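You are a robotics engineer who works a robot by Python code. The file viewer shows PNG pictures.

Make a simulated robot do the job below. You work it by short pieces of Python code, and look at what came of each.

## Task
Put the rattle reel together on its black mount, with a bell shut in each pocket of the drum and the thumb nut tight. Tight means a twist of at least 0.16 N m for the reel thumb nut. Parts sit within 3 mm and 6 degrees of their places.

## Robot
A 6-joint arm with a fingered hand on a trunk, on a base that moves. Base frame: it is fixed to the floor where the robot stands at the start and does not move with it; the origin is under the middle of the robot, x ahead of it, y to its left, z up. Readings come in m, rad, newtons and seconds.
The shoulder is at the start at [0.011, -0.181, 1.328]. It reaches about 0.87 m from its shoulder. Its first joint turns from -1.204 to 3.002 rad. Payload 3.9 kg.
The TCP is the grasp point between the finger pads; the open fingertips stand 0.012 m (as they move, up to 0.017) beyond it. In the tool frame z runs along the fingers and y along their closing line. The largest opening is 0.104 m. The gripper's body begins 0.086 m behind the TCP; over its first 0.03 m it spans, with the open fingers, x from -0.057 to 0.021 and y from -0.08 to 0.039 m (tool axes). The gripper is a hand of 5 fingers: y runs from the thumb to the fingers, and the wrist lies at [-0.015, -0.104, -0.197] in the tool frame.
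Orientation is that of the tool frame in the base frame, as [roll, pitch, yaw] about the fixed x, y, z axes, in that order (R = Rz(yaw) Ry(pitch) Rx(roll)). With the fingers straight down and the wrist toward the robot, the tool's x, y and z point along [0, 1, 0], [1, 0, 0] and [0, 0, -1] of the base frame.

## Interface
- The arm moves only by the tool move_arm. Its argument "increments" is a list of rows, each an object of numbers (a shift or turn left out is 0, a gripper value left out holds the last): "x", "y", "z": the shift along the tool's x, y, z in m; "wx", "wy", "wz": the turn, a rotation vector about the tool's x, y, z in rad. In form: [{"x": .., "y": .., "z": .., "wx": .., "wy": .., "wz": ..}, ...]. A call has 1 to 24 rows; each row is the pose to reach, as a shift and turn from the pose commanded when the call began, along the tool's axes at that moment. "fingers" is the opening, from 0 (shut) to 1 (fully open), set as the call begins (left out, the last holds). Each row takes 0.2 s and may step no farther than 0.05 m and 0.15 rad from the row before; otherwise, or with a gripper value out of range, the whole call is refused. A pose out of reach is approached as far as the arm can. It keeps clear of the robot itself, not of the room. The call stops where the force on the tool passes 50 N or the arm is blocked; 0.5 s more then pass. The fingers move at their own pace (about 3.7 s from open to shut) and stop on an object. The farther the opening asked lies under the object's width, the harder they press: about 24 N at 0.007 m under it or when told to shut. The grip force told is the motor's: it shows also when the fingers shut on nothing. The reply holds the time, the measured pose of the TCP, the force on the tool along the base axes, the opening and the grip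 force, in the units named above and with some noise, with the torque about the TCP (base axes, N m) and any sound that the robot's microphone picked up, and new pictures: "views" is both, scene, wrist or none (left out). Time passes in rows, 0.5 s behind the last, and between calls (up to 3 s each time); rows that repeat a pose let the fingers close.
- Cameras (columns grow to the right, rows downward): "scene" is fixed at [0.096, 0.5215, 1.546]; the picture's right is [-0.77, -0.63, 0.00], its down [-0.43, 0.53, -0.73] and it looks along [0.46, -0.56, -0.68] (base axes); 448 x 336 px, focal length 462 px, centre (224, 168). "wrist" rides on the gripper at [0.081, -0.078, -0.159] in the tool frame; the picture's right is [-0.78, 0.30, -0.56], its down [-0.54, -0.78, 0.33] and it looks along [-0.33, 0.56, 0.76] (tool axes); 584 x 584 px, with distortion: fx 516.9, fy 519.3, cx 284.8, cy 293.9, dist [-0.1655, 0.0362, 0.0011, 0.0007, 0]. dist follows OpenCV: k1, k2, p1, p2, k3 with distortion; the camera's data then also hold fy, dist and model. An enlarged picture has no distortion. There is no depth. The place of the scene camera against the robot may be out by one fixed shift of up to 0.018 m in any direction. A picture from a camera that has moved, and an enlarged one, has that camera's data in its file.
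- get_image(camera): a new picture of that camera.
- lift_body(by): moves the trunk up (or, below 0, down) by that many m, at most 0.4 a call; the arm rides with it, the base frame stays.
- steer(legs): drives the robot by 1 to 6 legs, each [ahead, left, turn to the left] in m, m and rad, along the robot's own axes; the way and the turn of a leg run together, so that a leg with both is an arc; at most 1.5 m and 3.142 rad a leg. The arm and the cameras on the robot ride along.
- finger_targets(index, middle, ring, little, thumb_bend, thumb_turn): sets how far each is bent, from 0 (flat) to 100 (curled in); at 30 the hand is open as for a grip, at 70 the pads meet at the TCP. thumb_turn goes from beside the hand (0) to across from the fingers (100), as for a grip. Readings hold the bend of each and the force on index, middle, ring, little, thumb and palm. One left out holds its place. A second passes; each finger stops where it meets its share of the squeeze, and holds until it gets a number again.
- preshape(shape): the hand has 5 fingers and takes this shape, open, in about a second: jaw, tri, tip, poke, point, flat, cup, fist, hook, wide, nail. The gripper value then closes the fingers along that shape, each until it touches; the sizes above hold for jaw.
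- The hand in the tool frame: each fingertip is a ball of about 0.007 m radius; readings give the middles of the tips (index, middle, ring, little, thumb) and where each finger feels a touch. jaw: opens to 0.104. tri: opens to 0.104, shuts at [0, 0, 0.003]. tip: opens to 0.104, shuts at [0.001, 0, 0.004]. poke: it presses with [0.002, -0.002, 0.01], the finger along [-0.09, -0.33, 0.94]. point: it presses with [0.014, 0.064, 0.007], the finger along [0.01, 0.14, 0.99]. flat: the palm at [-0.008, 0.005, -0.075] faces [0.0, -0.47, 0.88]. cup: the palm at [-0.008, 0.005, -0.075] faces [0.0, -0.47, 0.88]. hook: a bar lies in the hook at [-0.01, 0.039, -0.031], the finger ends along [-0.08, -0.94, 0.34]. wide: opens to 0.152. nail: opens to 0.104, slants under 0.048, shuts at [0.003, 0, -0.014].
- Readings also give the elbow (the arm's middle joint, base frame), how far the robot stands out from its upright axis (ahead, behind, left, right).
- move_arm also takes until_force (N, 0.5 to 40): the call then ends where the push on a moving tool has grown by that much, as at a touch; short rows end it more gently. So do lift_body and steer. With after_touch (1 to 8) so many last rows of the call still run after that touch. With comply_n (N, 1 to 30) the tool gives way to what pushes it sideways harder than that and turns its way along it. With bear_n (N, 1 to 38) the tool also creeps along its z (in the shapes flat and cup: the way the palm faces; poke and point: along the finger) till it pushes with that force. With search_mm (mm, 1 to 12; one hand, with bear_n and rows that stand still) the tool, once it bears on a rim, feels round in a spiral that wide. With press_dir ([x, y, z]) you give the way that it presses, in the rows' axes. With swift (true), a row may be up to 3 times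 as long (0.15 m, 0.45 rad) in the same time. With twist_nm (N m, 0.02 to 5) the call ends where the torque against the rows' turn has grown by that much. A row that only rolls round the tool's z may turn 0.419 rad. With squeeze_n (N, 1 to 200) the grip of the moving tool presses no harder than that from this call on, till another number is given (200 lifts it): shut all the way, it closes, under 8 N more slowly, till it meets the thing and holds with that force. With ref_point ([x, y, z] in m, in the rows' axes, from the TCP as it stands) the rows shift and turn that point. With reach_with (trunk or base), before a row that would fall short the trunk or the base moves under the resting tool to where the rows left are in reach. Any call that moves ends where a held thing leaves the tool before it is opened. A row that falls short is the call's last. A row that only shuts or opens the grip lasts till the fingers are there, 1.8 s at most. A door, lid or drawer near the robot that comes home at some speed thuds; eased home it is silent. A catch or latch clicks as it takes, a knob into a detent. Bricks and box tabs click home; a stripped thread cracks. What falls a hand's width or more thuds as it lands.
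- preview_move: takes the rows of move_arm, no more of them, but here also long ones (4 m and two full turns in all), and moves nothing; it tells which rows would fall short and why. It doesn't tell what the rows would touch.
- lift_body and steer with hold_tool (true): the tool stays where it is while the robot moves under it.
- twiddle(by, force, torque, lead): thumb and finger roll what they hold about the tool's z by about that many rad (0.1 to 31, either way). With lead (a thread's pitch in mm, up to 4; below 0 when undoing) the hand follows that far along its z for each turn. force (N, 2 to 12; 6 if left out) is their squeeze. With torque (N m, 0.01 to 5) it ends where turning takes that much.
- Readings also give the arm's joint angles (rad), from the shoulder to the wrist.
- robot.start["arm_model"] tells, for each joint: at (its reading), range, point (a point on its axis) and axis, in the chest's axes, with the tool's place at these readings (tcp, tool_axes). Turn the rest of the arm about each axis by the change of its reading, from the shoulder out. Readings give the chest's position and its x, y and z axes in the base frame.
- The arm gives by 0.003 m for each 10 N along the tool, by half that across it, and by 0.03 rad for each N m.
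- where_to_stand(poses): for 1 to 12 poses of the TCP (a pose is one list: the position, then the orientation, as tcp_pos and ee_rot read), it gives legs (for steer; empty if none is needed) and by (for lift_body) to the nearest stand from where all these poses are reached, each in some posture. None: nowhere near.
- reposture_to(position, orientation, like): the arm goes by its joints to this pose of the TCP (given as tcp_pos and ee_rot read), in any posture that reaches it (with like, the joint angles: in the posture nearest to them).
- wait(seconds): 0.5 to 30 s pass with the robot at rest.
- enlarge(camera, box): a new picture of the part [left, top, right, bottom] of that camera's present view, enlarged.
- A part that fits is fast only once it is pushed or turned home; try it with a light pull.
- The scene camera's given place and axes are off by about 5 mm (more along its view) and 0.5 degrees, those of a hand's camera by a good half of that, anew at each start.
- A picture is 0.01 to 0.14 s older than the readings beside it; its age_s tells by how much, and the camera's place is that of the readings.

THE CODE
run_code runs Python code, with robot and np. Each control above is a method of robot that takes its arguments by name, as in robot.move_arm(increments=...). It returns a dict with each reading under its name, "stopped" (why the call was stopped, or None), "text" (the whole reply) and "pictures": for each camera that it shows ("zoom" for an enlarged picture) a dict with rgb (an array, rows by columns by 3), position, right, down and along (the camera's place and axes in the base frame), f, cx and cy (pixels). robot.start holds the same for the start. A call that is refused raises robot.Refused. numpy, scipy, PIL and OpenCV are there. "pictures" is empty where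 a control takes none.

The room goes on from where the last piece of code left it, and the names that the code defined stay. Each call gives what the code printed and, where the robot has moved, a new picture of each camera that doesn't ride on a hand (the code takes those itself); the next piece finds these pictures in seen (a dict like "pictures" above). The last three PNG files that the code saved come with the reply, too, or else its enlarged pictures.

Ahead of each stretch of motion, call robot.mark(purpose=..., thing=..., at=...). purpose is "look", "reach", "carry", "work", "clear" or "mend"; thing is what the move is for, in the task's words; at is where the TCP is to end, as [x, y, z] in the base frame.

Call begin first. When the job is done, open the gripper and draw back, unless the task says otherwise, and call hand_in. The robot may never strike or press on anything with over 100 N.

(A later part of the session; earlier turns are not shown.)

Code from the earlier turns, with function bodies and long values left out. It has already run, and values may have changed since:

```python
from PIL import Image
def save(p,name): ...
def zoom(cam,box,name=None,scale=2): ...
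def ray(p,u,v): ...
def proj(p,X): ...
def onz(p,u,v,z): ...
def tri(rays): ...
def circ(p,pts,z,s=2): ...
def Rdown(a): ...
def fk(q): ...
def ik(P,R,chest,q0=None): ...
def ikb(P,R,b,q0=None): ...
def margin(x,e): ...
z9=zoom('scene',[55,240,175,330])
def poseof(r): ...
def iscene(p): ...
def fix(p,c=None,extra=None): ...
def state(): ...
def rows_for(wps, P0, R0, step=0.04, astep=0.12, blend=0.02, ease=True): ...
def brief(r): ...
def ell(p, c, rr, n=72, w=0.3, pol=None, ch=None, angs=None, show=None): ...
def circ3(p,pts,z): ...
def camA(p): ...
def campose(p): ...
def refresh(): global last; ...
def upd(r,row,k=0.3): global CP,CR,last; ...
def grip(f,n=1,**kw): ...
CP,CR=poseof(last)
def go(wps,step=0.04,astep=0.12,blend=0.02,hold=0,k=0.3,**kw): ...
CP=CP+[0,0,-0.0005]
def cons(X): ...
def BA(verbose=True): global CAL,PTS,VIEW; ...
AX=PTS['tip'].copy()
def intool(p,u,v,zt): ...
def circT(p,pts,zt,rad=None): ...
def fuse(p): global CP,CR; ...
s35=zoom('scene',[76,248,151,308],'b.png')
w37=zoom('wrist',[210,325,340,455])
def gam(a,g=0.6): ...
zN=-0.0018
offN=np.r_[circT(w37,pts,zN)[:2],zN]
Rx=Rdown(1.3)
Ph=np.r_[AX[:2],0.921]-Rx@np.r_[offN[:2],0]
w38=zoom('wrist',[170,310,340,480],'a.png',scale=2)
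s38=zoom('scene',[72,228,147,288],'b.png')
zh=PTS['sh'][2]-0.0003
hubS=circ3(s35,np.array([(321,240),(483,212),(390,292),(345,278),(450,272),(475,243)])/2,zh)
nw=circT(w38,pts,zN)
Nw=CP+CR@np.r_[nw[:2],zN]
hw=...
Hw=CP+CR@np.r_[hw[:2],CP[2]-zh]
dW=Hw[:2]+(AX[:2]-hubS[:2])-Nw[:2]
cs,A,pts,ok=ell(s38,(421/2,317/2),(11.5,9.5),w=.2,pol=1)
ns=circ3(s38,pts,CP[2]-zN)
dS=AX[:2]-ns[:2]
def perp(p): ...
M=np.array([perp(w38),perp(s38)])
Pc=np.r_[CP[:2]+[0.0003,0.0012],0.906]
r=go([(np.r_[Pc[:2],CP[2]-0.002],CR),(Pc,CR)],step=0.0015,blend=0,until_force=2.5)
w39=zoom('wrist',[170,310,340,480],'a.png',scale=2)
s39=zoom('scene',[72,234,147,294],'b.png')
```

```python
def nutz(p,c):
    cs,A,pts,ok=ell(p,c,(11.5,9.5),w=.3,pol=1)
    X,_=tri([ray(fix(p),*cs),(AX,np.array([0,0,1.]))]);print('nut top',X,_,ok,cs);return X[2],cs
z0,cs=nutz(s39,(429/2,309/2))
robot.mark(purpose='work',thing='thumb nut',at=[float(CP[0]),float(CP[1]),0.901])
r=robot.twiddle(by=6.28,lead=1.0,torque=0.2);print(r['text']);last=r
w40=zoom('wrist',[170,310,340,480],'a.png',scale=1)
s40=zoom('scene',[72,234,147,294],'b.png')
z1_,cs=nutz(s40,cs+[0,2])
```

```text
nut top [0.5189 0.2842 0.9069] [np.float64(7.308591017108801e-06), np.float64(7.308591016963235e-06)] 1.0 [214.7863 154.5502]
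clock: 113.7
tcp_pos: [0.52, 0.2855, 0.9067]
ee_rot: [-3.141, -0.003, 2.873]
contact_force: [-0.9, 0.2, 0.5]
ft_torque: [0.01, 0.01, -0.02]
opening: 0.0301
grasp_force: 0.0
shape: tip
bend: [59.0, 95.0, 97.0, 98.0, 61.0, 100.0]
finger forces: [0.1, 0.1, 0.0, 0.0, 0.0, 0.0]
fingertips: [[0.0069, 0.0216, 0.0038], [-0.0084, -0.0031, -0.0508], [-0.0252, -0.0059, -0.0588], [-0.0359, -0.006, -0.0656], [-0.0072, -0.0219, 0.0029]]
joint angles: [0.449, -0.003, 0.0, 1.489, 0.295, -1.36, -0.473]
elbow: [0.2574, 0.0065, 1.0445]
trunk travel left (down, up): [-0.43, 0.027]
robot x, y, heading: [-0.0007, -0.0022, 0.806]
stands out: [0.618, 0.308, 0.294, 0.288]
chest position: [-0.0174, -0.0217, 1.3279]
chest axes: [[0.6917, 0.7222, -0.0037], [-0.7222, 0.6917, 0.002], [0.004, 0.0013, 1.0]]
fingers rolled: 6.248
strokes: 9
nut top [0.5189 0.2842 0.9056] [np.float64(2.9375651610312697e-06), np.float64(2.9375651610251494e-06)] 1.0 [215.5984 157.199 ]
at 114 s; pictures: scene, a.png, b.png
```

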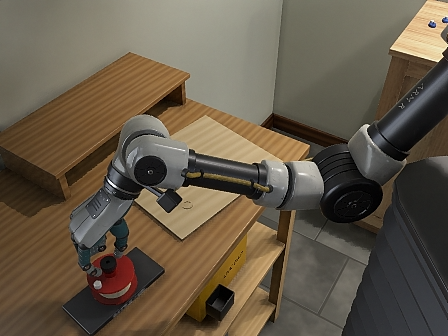

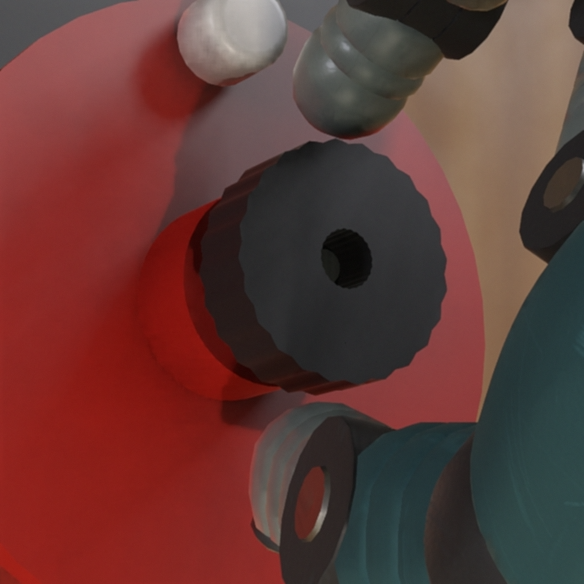

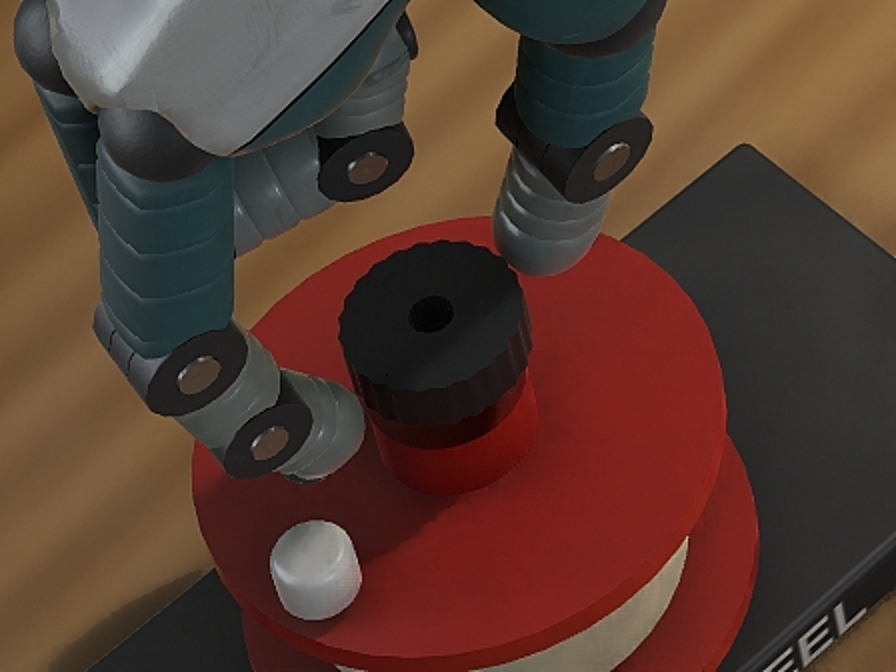

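```python
robot.mark(purpose='work',thing='thumb nut',at=[float(CP[0]),float(CP[1]),0.901])
r=robot.twiddle(by=28,lead=1.5,torque=0.22);print(r['text']);last=r
w41=zoom('wrist',[170,310,340,480],'a.png',scale=1)
s41=zoom('scene',[72,234,147,294],'b.png')
z2_,cs=nutz(s41,cs+[2,6])
```

```text
clock: 180.5
tcp_pos: [0.5228, 0.2751, 0.9037]
ee_rot: [3.134, 0.005, 2.521]
contact_force: [-0.8, -0.2, -0.1]
mean force: [0.88, -1.63, -0.36]
ft_torque: [0.02, 0.0, 0.0]
opening: 0.0529
grasp_force: 0.2
shape: tip
bend: [49.0, 93.0, 96.0, 96.0, 50.0, 100.0]
finger forces: [0.0, 0.0, 0.0, 0.1, 0.0, 0.0]
fingertips: [[0.0008, 0.0334, 0.0041], [-0.0089, -0.0033, -0.047], [-0.0247, -0.0059, -0.0567], [-0.0359, -0.0087, -0.0616], [0.0004, -0.0355, 0.0034]]
joint angles: [0.38, -0.077, 0.0, 1.534, 0.007, -1.262, -0.141]
elbow: [0.2224, 0.0086, 1.0359]
trunk travel left (down, up): [-0.43, 0.027]
robot x, y, heading: [-0.0007, -0.0022, 0.806]
stands out: [0.614, 0.308, 0.295, 0.288]
chest position: [-0.0177, -0.0217, 1.3279]
chest axes: [[0.6917, 0.7222, -0.0036], [-0.7222, 0.6917, 0.0018], [0.0038, 0.0013, 1.0]]
fingers rolled: 14.835
strokes: 21
nut top [0.5189 0.2842 0.9023] [np.float64(3.1927147779748604e-05), np.float64(3.192714777978178e-05)] 1.0 [217.6182 163.6989]
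at 180 s; pictures: scene, a.png, b.png
```

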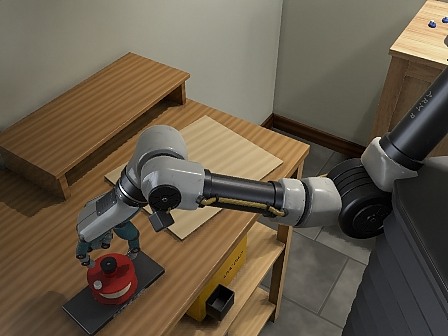

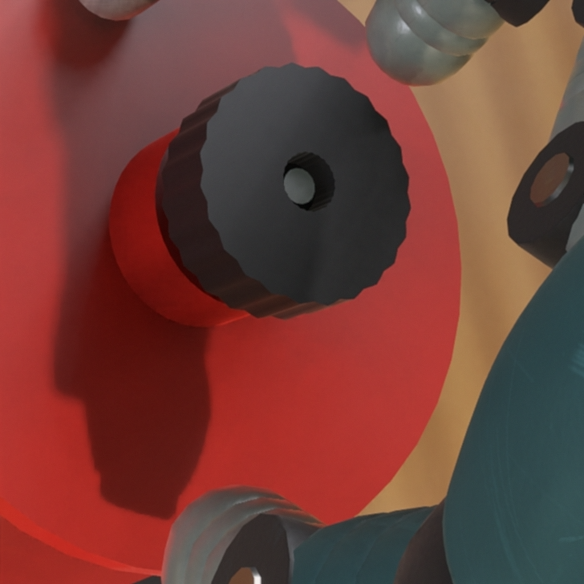

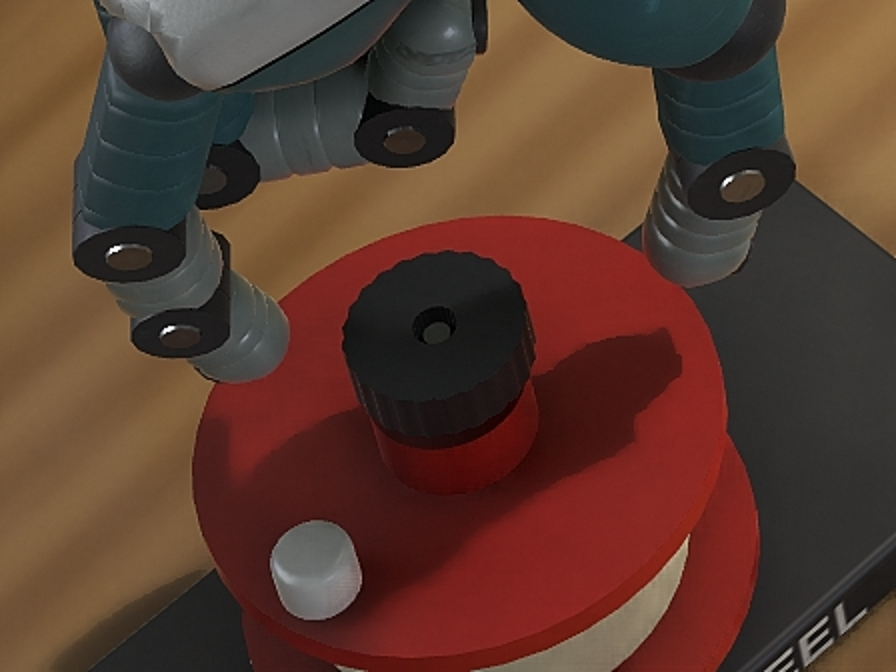

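```python
print({k:v for k,v in r.items() if k not in('text','pictures')})
```

```text
{'stopped': None, 'clock': 180.5, 'tcp_pos': [0.5228, 0.2751, 0.9037], 'ee_rot': [3.134, 0.005, 2.521], 'contact_force': [-0.8, -0.2, -0.1], 'mean force': [0.88, -1.63, -0.36], 'ft_torque': [0.02, 0.0, 0.0], 'opening': 0.0529, 'grasp_force': 0.2, 'shape': 'tip', 'bend': [49.0, 93.0, 96.0, 96.0, 50.0, 100.0], 'finger forces': [0.0, 0.0, 0.0, 0.1, 0.0, 0.0], 'fingertips': [[0.0008, 0.0334, 0.0041], [-0.0089, -0.0033, -0.047], [-0.0247, -0.0059, -0.0567], [-0.0359, -0.0087, -0.0616], [0.0004, -0.0355, 0.0034]], 'joint angles': [0.38, -0.077, 0.0, 1.534, 0.007, -1.262, -0.141], 'elbow': [0.2224, 0.0086, 1.0359], 'trunk travel left (down, up)': [-0.43, 0.027], 'robot x, y, heading': [-0.0007, -0.0022, 0.806], 'stands out': [0.614, 0.308, 0.295, 0.288], 'chest position': [-0.0177, -0.0217, 1.3279], 'chest axes': [[0.6917, 0.7222, -0.0036], [-0.7222, 0.6917, 0.0018], [0.0038, 0.0013, 1.0]], 'fingers rolled': 14.835, 'strokes': 21}
at 180 s; pictures: none, as the robot has not moved
```

```python
CP,CR=poseof(last);fuse(w41)
Rx=Rdown(1.33);Pt=np.r_[AX[:2]+[0.0002,0.0003],0.9012]
robot.mark(purpose='reach',thing='thumb nut',at=Pt.tolist())
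r=go([(CP+[-0.001,0.003,0.012],Rdown(1.02)),(Pt+[0,0,0.022],Rx)],step=0.02,blend=0.01)
r=robot.preshape(shape='tri');brief(r);upd(r,{})
w42=zoom('wrist',[170,310,340,480],'a.png',scale=1);fuse(w42)
u=proj(fix(w42),np.r_[AX[:2],0.9023])[0];print(u)
```

```text
fused [0.5227 0.2753 0.9033] [3.1336 0.0054 2.5211] cam [0.5225 0.2757 0.9028]
t 181.9 stop None P [0.519  0.2855 0.9224] rot [-3.141, 0.002, 2.898] a 1.327 F [-0.3, -0.7, 0.7] T [0.0, 0.01, -0.02] open 0.0527 grip 0.0 ff [0.0, 0.0, 0.1, 0.0, 0.0, 0.0]
  meas-pred [-0.0001  0.001  -0.0008] [-0.0011 -0.0018 -0.0028]
t 182.8 stop None P [0.5192 0.2855 0.9224] rot [-3.139, 0.002, 2.9] a 1.329 F [0.7, -0.7, 0.0] T [0.01, 0.02, 0.02] open 0.1008 grip 0.0 ff [0.1, 0.0, 0.0, 0.0, 0.1, 0.1]
  meas-pred [ 0.0001  0.0007 -0.0006] [-0.0027 -0.0008  0.    ]
fused [0.5188 0.285  0.9227] [-3.1392  0.0022  2.8994] cam [0.5181 0.2845 0.923 ]
[269.2674 294.2902]
at 183 s; pictures: scene, a.png
```

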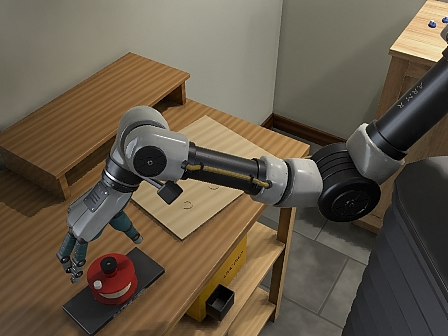

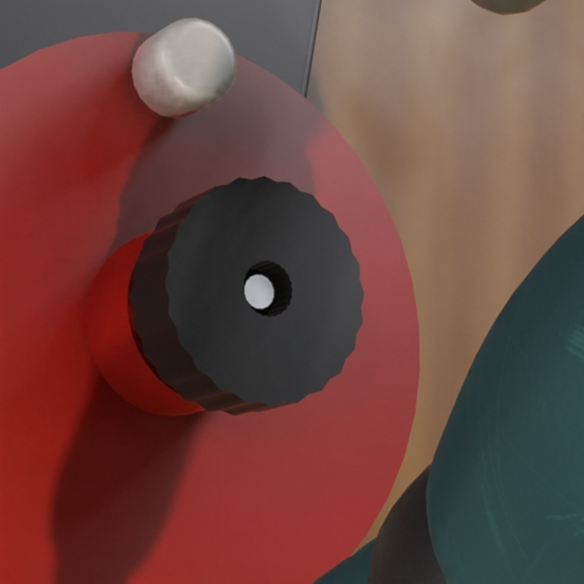

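```python
b=intool(w42,268.5,288.5,CP[2]-0.9023);X=CP+CR@b;print(b,X)
Pt=np.r_[X[:2],0.9012]-Rx@[0.0002,0.0003,0]
r=go([(Pt,Rx)],step=0.002,fingers=0.34,until_force=3,squeeze_n=22);print(r['fingertips'],r.get('touch'))
w43=zoom('wrist',[200,310,360,470]);fuse(w43)
if not r['stopped']:
    r=grip(0.1,squeeze_n=22);print(r.get('mean force'))
w44=zoom('wrist',[200,310,360,470])
Image.fromarray(np.hstack([w43['rgb'],w44['rgb']]).astype(np.uint8)).save('a.png')
s44=zoom('scene',[72,234,147,294],'b.png')
```

```text
[-0.0002  0.0005  0.0204] [0.5191 0.2853 0.9023]
t 185.6 stop None P [0.5197 0.2859 0.9007] rot [-3.14, -0.001, 2.904] a 1.333 F [-0.8, 0.2, -0.5] T [-0.03, -0.01, 0.02] open 0.0368 grip 0.0 ff [0.0, 0.0, 0.0, 0.1, 0.0, 0.1]
  meas-pred [ 0.0005  0.0009 -0.0005] [-0.0013  0.0013  0.0032]
[[0.008, 0.0251, 0.0038], [-0.0093, 0.0246, 0.0044], [-0.0245, -0.0068, -0.0545], [-0.0359, -0.0087, -0.0616], [0.0002, -0.026, 0.0023]] None
fused [0.5196 0.2854 0.9005] [-3.1403 -0.001   2.9029] cam [0.5195 0.2849 0.8999]
t 186.8 stop None P [0.5177 0.2843 0.9009] rot [-3.138, -0.002, 2.904] a 1.333 F [-1.1, -1.8, 0.3] T [0.0, 0.03, 0.02] open 0.0208 grip 22.0 ff [8.6, 8.5, 0.0, 0.1, 18.9, 0.0]
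[[0.0089, 0.0158, 0.0032], [-0.0093, 0.0167, 0.003], [-0.0254, -0.0072, -0.0596], [-0.0366, -0.0071, -0.0661], [-0.0012, -0.0168, 0.0019]] [[0.006, 0.0136, 0.0032], [-0.0071, 0.0121, 0.0031], None, None, [0.0008, -0.0129, 0.0013]]
  meas-pred [-0.0019 -0.0011  0.0004] [-0.002   0.0015  0.0011]
[-0.15, -1.27, 0.32]
at 187 s; pictures: scene, a.png, b.png
```

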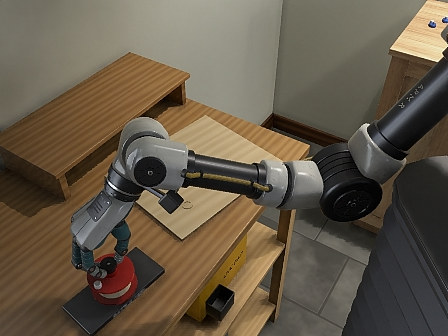

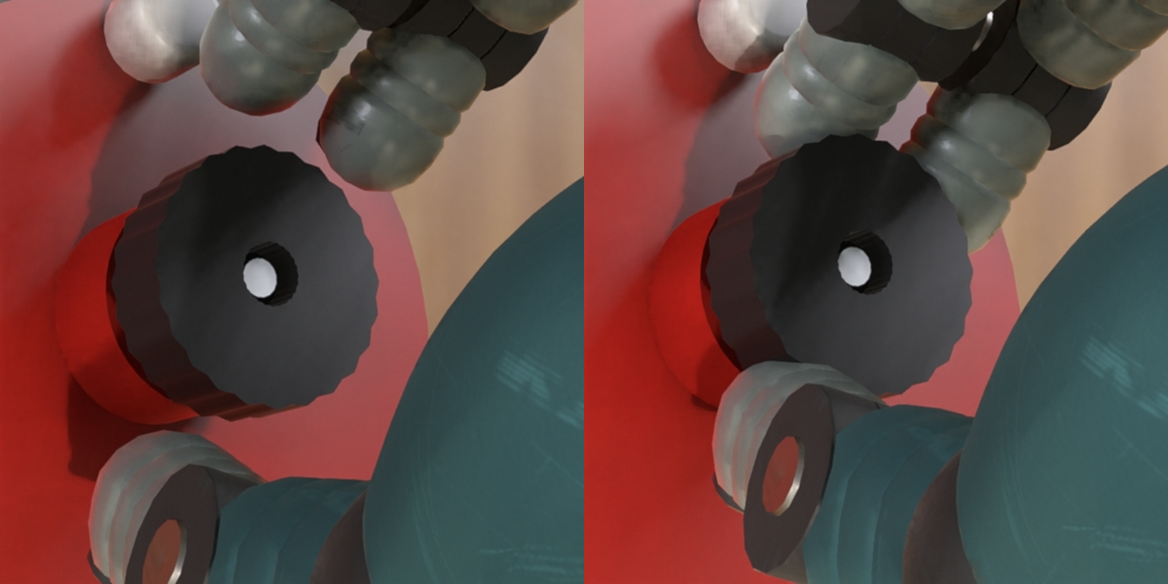

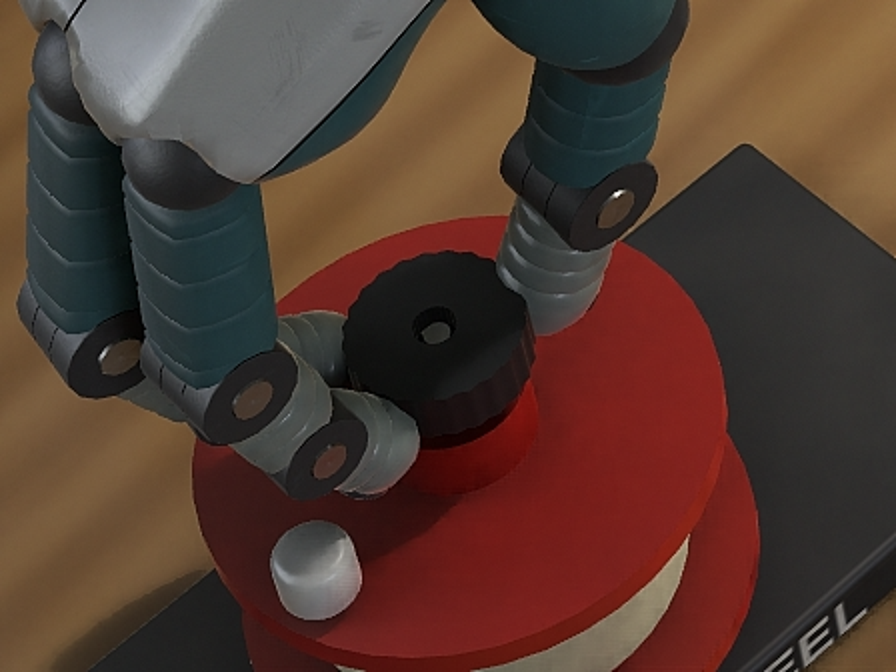

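```python
robot.mark(purpose='work',thing='thumb nut',at=CP.tolist())
rows=[{'wz':0.02*i} for i in range(1,21)]
r=robot.move_arm(increments=rows,twist_nm=0.22,ref_point=[0,0.0005,0]);print(r['text']);upd(r,rows[-1])
w45=zoom('wrist',[200,310,360,470],'a.png',scale=1)
s45=zoom('scene',[72,234,147,294],'b.png')
```

```text
clock: 192.4
tcp_pos: [0.5192, 0.2861, 0.9005]
ee_rot: [-3.14, -0.004, 2.511]
contact_force: [-3.7, -1.7, 0.1]
ft_torque: [-0.06, 0.01, 0.17]
opening: 0.0185
grasp_force: 22.4
shape: tri
bend: [64.0, 64.0, 100.0, 100.0, 62.0, 100.0]
finger forces: [10.8, 8.7, 0.0, 0.0, 20.6, 0.1]
fingertips: [[0.007, 0.0146, 0.0024], [-0.0093, 0.0167, 0.003], [-0.0247, -0.0031, -0.0648], [-0.0372, -0.0047, -0.0708], [0.0004, -0.0173, 0.0029]]
touch: [[0.0064, 0.0113, 0.0037], [-0.007, 0.0118, 0.0032], -, -, [0.0004, -0.0132, 0.0034]]
joint angles: [0.396, -0.101, 0.0, 1.503, -0.016, -1.257, -0.126]
elbow: [0.2212, 0.0157, 1.036]
joints allow a turn about the tool's z of: [0.349, -1.571]
trunk travel left (down, up): [-0.43, 0.027]
robot x, y, heading: [-0.0007, -0.0022, 0.806]
stands out: [0.622, 0.308, 0.295, 0.288]
chest position: [-0.0197, -0.0234, 1.3271]
chest axes: [[0.6917, 0.7222, -0.0028], [-0.7222, 0.6917, 0.0014], [0.003, 0.001, 1.0]]
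  meas-pred [ 0.0002  0.0011 -0.0001] [0.0027 0.0024 0.0078]
at 192 s; pictures: scene, a.png, b.png
```

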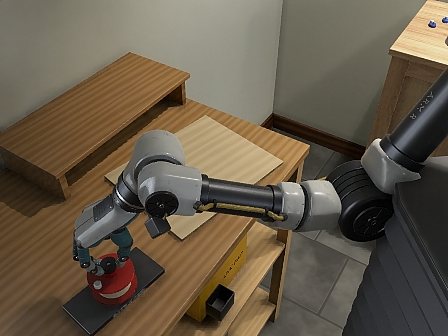

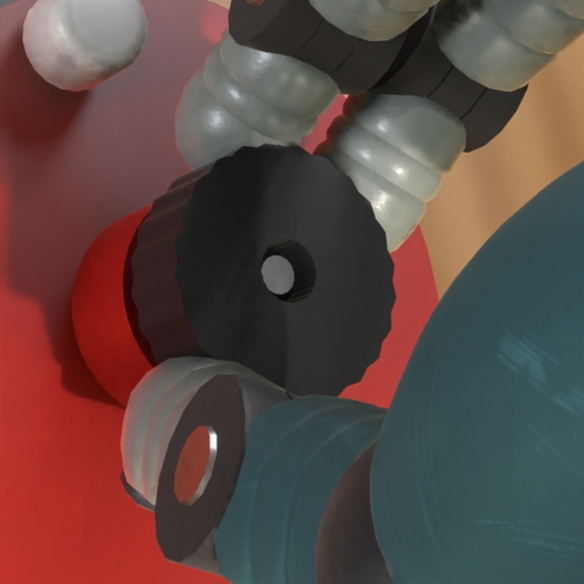

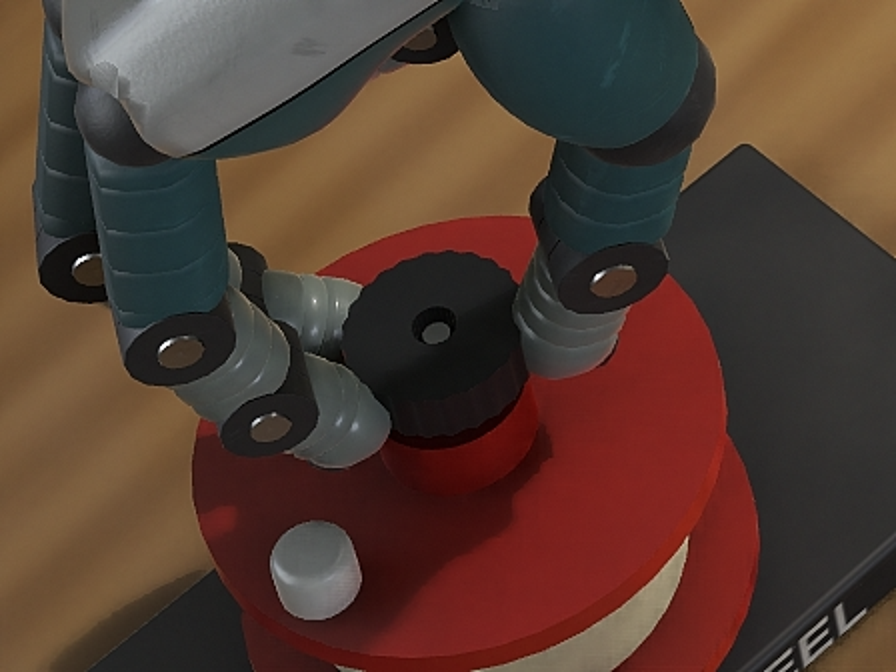

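```python
from scipy.ndimage import map_coordinates,gaussian_filter
def top(p,c,n=500,half=0.016):
    q=fix(p);X0=onz(q,*c,0.9023);g=np.linspace(-half,half,n);xx,yy=np.meshgrid(g,-g)
    U=proj(q,X0+np.c_[xx.ravel(),yy.ravel(),0*xx.ravel()])
    return np.stack([map_coordinates(np.asarray(p['rgb'],float)[...,k],[U[:,1]-.5,U[:,0]-.5],order=1).reshape(n,n) for k in range(3)],2)
def phase(p,c,a0,a1):
    q=fix(p);X0=onz(q,*c,0.9023);th=np.radians(np.arange(a0,a1,0.5));rr=np.linspace(0.0125,0.0146,85);im=np.asarray(p['rgb'],float)[...,0];R=[]
    for t in th:
        U=proj(q,X0+np.c_[rr*np.cos(t),rr*np.sin(t),0*rr]);v=map_coordinates(im,[U[:,1]-.5,U[:,0]-.5],order=1);d=np.clip(np.gradient(v),0,None)**3;R.append((rr*d).sum()/d.sum())
    R=np.array(R);R-=np.polyval(np.polyfit(th,R,2),th);out=[]
    for n in (20,22,24,26,28):
        z=(R*np.exp(1j*n*th)).mean();out.append((n,round(abs(z)*2e3,3),round(np.angle(z)/n,3)))
    return out
cents={}
for nm,p,c in (('41',w41,(309,181)),('43',w43,(270,274)),('44',w44,(281,262)),('45',w45,(289,271))):
    cents[nm]=c;print(nm,phase(p,c,-50,45))
Image.fromarray(gam(np.hstack([top(w44,cents['44']),top(w45,cents['45'])]),0.45)).save('a.png')
Ts=[]
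for i in range(4):
    r=robot.wait(seconds=0.5);Ts.append(r['ft_torque']);print(r['ft_torque'],r.get('mean force'),r['finger forces'])
print(np.mean(Ts,0))
```

```text
41 [(20, np.float64(0.014), np.float64(0.097)), (22, np.float64(0.114), np.float64(-0.067)), (24, np.float64(0.191), np.float64(-0.066)), (26, np.float64(0.117), np.float64(-0.066)), (28, np.float64(0.007), np.float64(0.06))]
43 [(20, np.float64(0.019), np.float64(0.096)), (22, np.float64(0.107), np.float64(-0.059)), (24, np.float64(0.192), np.float64(-0.059)), (26, np.float64(0.125), np.float64(-0.059)), (28, np.float64(0.001), np.float64(0.003))]
44 [(20, np.float64(0.075), np.float64(-0.035)), (22, np.float64(0.115), np.float64(-0.033)), (24, np.float64(0.115), np.float64(-0.07)), (26, np.float64(0.138), np.float64(-0.085)), (28, np.float64(0.064), np.float64(-0.072))]
45 [(20, np.float64(0.013), np.float64(0.105)), (22, np.float64(0.123), np.float64(-0.085)), (24, np.float64(0.19), np.float64(-0.082)), (26, np.float64(0.112), np.float64(-0.083)), (28, np.float64(0.009), np.float64(0.083))]
[-0.02, 0.03, 0.15] [-4.75, -1.79, 0.06] [10.8, 8.7, 0.0, 0.0, 20.5, 0.1]
[-0.06, 0.02, 0.17] [-4.41, -2.12, -0.32] [10.8, 8.7, 0.1, 0.1, 20.5, 0.0]
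[-0.02, 0.03, 0.17] [-4.44, -2.16, 0.05] [10.6, 8.7, 0.1, 0.0, 20.5, 0.1]
[-0.01, 0.03, 0.18] [-3.87, -2.3, 0.14] [10.7, 8.8, 0.0, 0.0, 20.6, 0.0]
[-0.0275  0.0275  0.1675]
at 194 s; pictures: scene, a.png
```

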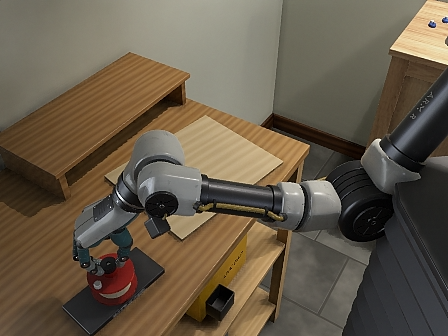

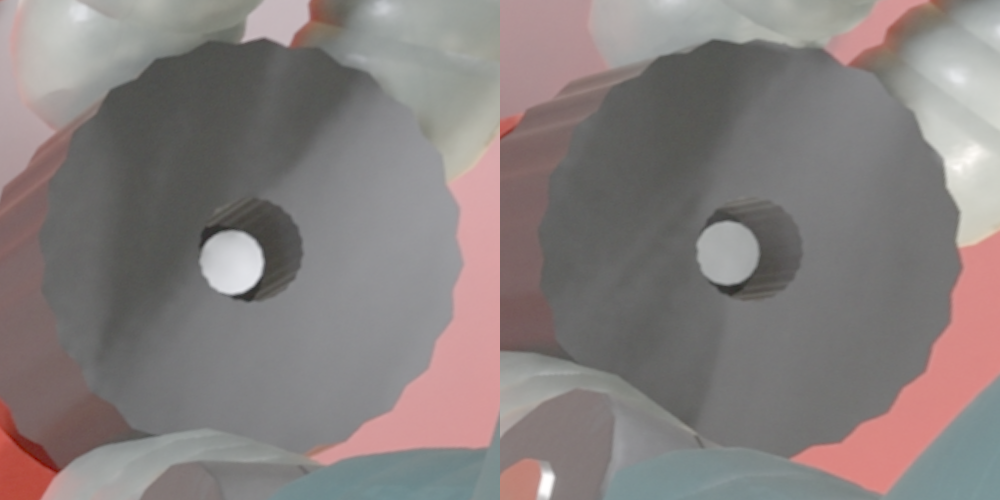

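```python
robot.mark(purpose='work',thing='thumb nut',at=CP.tolist())
d=CR.T@np.array([-0.0005,-0.0002,0])
rows=[{'wz':0.02*i,'x':float(d[0]*i/7),'y':float(d[1]*i/7)} for i in range(1,8)]
r=robot.move_arm(increments=rows,twist_nm=0.09);print(r['text']);upd(r,rows[-1])
w46=zoom('wrist',[200,310,360,470],'a.png',scale=1)
cc,A,pts,ok=ell(w46,(289,271),(27,31),w=.2,pol=1,angs=np.arange(-110,111,5));print(cc,ok)
print(phase(w46,cc,-50,35))
```

```text
clock: 196.1
tcp_pos: [0.5168, 0.286, 0.9009]
ee_rot: [3.142, -0.009, 2.371]
contact_force: [-2.6, -1.8, -1.0]
ft_torque: [-0.02, -0.01, 0.17]
opening: 0.0183
grasp_force: 22.3
shape: tri
bend: [65.0, 63.0, 100.0, 100.0, 62.0, 100.0]
finger forces: [10.7, 10.1, 0.1, 0.0, 20.7, 0.0]
fingertips: [[0.0087, 0.0151, 0.0031], [-0.0084, 0.0172, 0.004], [-0.0247, -0.0031, -0.0648], [-0.0372, -0.0047, -0.0708], [-0.0019, -0.0175, 0.0019]]
touch: [[0.0061, 0.0103, 0.0031], [-0.0067, 0.0137, 0.0034], -, -, [-0.0016, -0.0124, 0.0019]]
joint angles: [0.386, -0.14, 0.0, 1.494, -0.141, -1.232, 0.021]
elbow: [0.2099, 0.0203, 1.0354]
joints allow a turn about the tool's z of: [0.175, -1.745]
trunk travel left (down, up): [-0.43, 0.027]
robot x, y, heading: [-0.0007, -0.0022, 0.806]
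stands out: [0.62, 0.308, 0.295, 0.288]
chest position: [-0.0194, -0.0231, 1.3272]
chest axes: [[0.6917, 0.7222, -0.0032], [-0.7222, 0.6917, 0.0014], [0.0032, 0.0013, 1.0]]
  meas-pred [-0.0018  0.0008  0.0003] [0.0068 0.0043 0.0054]
[295.8631 272.579 ] 1.0
[(20, np.float64(0.026), np.float64(-0.106)), (22, np.float64(0.137), np.float64(-0.101)), (24, np.float64(0.188), np.float64(-0.103)), (26, np.float64(0.12), np.float64(-0.107)), (28, np.float64(0.008), np.float64(0.096))]
at 196 s; pictures: scene, a.png
```

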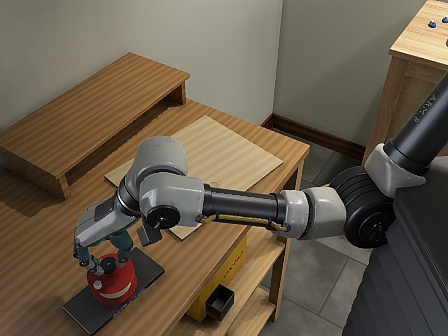

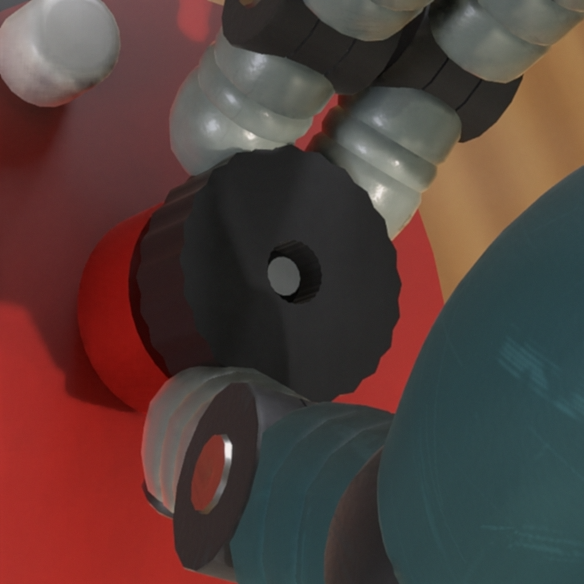

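```python
robot.mark(purpose='work',thing='thumb nut',at=CP.tolist())
rows=[{'wz':0.002},{'wz':0.004}]+[{'wz':0.02*i} for i in range(1,7)]
print(robot.preview_move(increments=rows)['text'].split('\n')[0])
r=robot.move_arm(increments=rows,twist_nm=0.1,fingers=0.0,squeeze_n=40);print(r['text']);upd(r,rows[-1])
Ts=[r['ft_torque']];Fs=[]
for i in range(4):
    r=robot.wait(seconds=0.5);Ts.append(r['ft_torque']);Fs.append(r['mean force']);print(r['ft_torque'],r.get('mean force'),r['finger forces'],r['grasp_force'])
w47=zoom('wrist',[200,310,360,470],'a.png',scale=1)
for p,c in ((w43,(270,274)),(w45,(289,271)),(w46,(296,272)),(w47,(296,272))):
    cc,A,pts,ok=ell(p,c,(27,31),w=.2,pol=1,angs=np.arange(-110,111,5));print(cc,ok,phase(p,cc,-50,30)[2])
ro=CR@intool(w47,*cc,CP[2]-0.9023);print(ro,np.mean(Ts,0),'about axis',np.mean(Ts,0)[2]-np.cross(ro,np.mean(Fs,0))[2])
```

```text
every row is in reach
clock: 197.9
tcp_pos: [0.5166, 0.2851, 0.8998]
ee_rot: [-3.141, -0.007, 2.259]
contact_force: [-2.8, -1.1, -0.4]
ft_torque: [0.01, -0.01, 0.28]
opening: 0.0182
grasp_force: 23.9
shape: tri
bend: [65.0, 63.0, 100.0, 100.0, 62.0, 100.0]
finger forces: [12.3, 9.9, 0.0, 0.0, 23.0, 0.0]
fingertips: [[0.0106, 0.015, 0.0027], [-0.0087, 0.0172, 0.0027], [-0.0247, -0.0031, -0.0648], [-0.0372, -0.0047, -0.0708], [-0.001, -0.0173, 0.002]]
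touch: [[0.0063, 0.0119, 0.0025], [-0.0078, 0.0117, 0.0032], -, -, [-0.0005, -0.0122, 0.0021]]
joint angles: [0.382, -0.166, 0.0, 1.478, -0.243, -1.218, 0.138]
elbow: [0.1991, 0.0293, 1.0338]
joints allow a turn about the tool's z of: [0.0, -1.92]
trunk travel left (down, up): [-0.43, 0.027]
robot x, y, heading: [-0.0007, -0.0022, 0.806]
stands out: [0.619, 0.308, 0.295, 0.288]
chest position: [-0.0195, -0.0231, 1.3271]
chest axes: [[0.6917, 0.7222, -0.0031], [-0.7222, 0.6917, 0.0014], [0.0032, 0.0012, 1.0]]
  meas-pred [-0.0014 -0.0003 -0.0009] [0.0038 0.0011 0.0118]
[-0.04, -0.01, 0.25] [-3.31, -1.68, -0.13] [12.3, 9.9, 0.0, 0.0, 22.9, 0.0] 24.2
[0.02, 0.0, 0.28] [-3.22, -1.04, -0.22] [13.5, 9.0, 0.0, 0.0, 22.5, 0.0] 24.6
[0.01, -0.03, 0.26] [-3.3, -1.47, 0.11] [13.3, 9.0, 0.1, 0.0, 22.6, 0.0] 23.9
[0.02, 0.04, 0.29] [-2.77, -1.47, 0.15] [13.4, 9.6, 0.0, 0.0, 22.6, 0.0] 23.8
[271.7816 274.1494] 1.0 (24, np.float64(0.191), np.float64(-0.063))
[291.219  271.6665] 1.0 (24, np.float64(0.189), np.float64(-0.079))
[295.7396 272.5487] 1.0 (24, np.float64(0.185), np.float64(-0.105))
[295.5196 268.49  ] 0.9777777777777777 (24, np.float64(0.188), np.float64(0.002))
[ 0.0021 -0.0005  0.0019] [ 0.004 -0.002  0.272] about axis 0.27661993836535864
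at 200 s; pictures: scene, a.png
```

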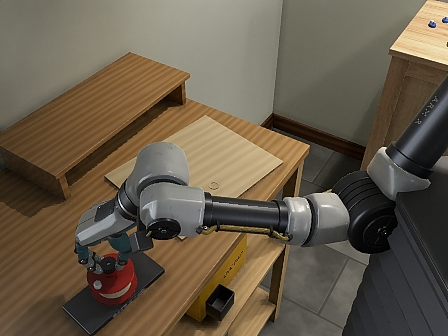

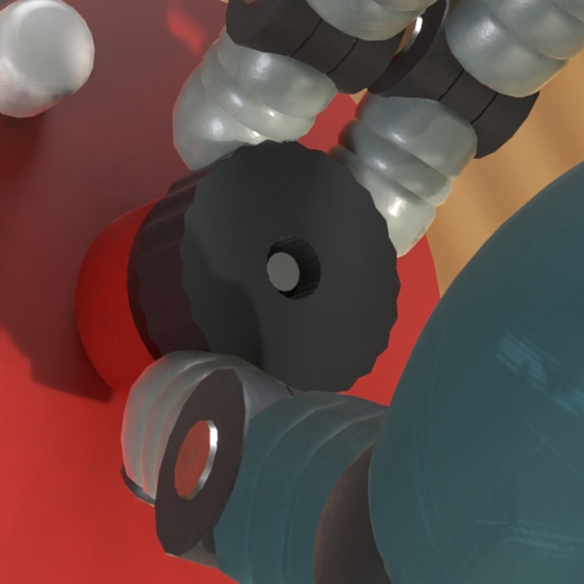

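```python
Pq=np.array([0.5,0.1,1.0])
robot.mark(purpose='clear',thing='thumb nut',at=Pq.tolist())
rows=[{}]+rows_for([(CP+[0.001,-0.002,0.032],Rdown(0.74)),(Pq,Rdown(0.74))],CP,CR,step=0.035,blend=0.015)
t=robot.preview_move(increments=rows)['text'];print(t.split('\n')[0]);assert t.startswith('every')
r=robot.move_arm(increments=rows,fingers=0.36);brief(r);upd(r,rows[-1]);print(r['text'])
s48=zoom('scene',[76,248,151,308],'a.png')
u=proj(fix(s48),np.r_[AX[:2],0.9023])[0];nutz(s48,u)
s49=zoom('scene',[50,105,310,336],'b.png')
s50=zoom('scene',[55,240,175,330])
Image.fromarray(np.hstack([z9['rgb'],s50['rgb']]).astype(np.uint8)).save('c.png')
```

```text
every row is in reach
t 203.7 stop None P [0.5014 0.0996 0.9979] rot [3.137, -0.002, 2.303] a 0.732 F [-0.4, -0.4, 0.2] T [-0.06, -0.03, 0.01] open 0.0376 grip 0.0 ff [0.0, 0.0, 0.0, 0.1, 0.0, 0.1]
  meas-pred [ 0.0014 -0.0004 -0.0021] [ 0.0046 -0.0021 -0.0078]
clock: 203.7
tcp_pos: [0.5014, 0.0996, 0.9979]
ee_rot: [3.137, -0.002, 2.303]
contact_force: [-0.4, -0.4, 0.2]
ft_torque: [-0.06, -0.03, 0.01]
opening: 0.0376
grasp_force: 0.0
shape: tri
bend: [55.0, 56.0, 95.0, 96.0, 54.0, 100.0]
finger forces: [0.0, 0.0, 0.0, 0.1, 0.0, 0.1]
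fingertips: [[0.0092, 0.0253, 0.0039], [-0.0082, 0.0255, 0.0041], [-0.0254, -0.0068, -0.0548], [-0.0362, -0.0082, -0.0619], [0.001, -0.0269, 0.0024]]
joint angles: [0.054, 0.333, 0.0, 2.241, 0.229, -1.627, 0.262]
elbow: [0.2499, -0.1608, 1.0174]
joints allow a turn about the tool's z of: [1.571, -1.745]
trunk travel left (down, up): [-0.43, 0.027]
robot x, y, heading: [-0.0007, -0.0022, 0.806]
stands out: [0.48, 0.308, 0.294, 0.357]
chest position: [-0.018, -0.0237, 1.3266]
chest axes: [[0.6917, 0.7222, -0.0028], [-0.7222, 0.6917, 0.0027], [0.0039, 0.0001, 1.0]]
nut top [0.5189 0.2843 0.9023] [np.float64(4.0202652577724625e-05), np.float64(4.020265257779197e-05)] 1.0 [194.7487  85.4901]
at 204 s; pictures: scene, a.png, b.png, c.png
```

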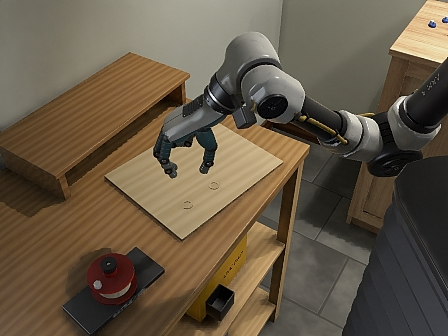

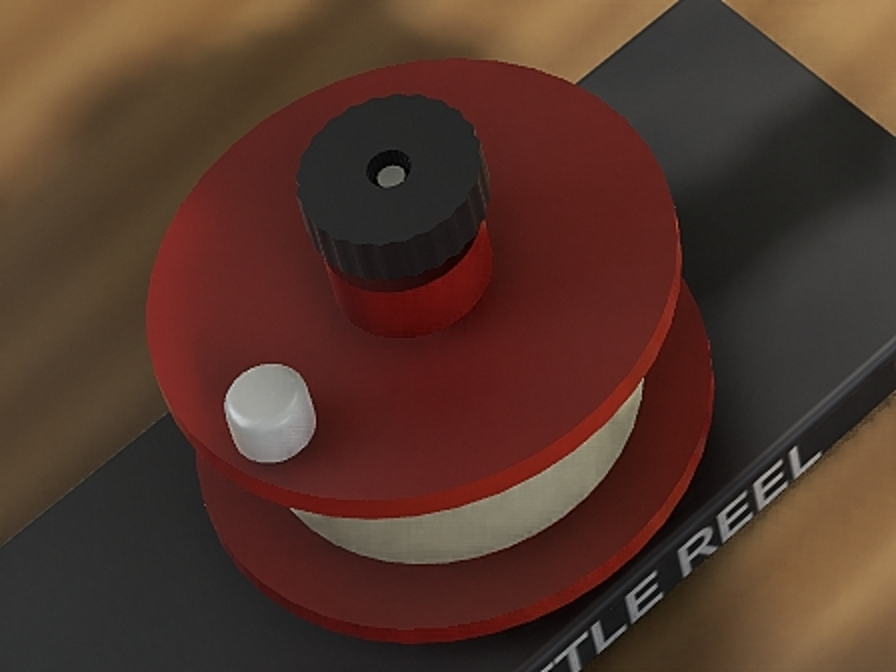

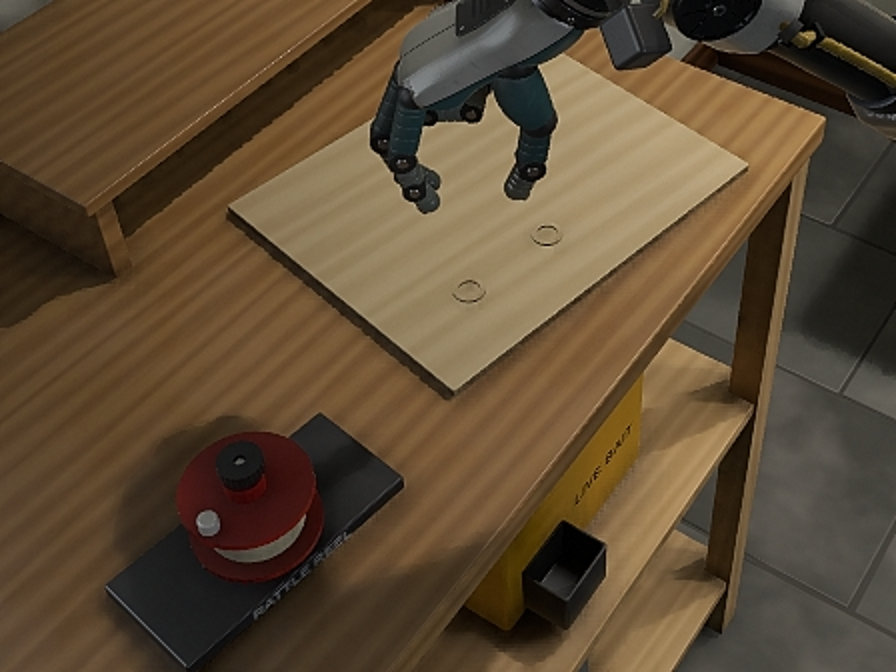

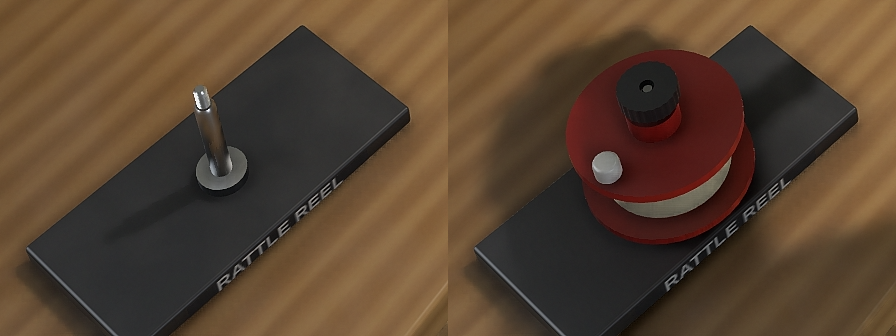

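Request:
hand_in()

```text
Handed in.
```

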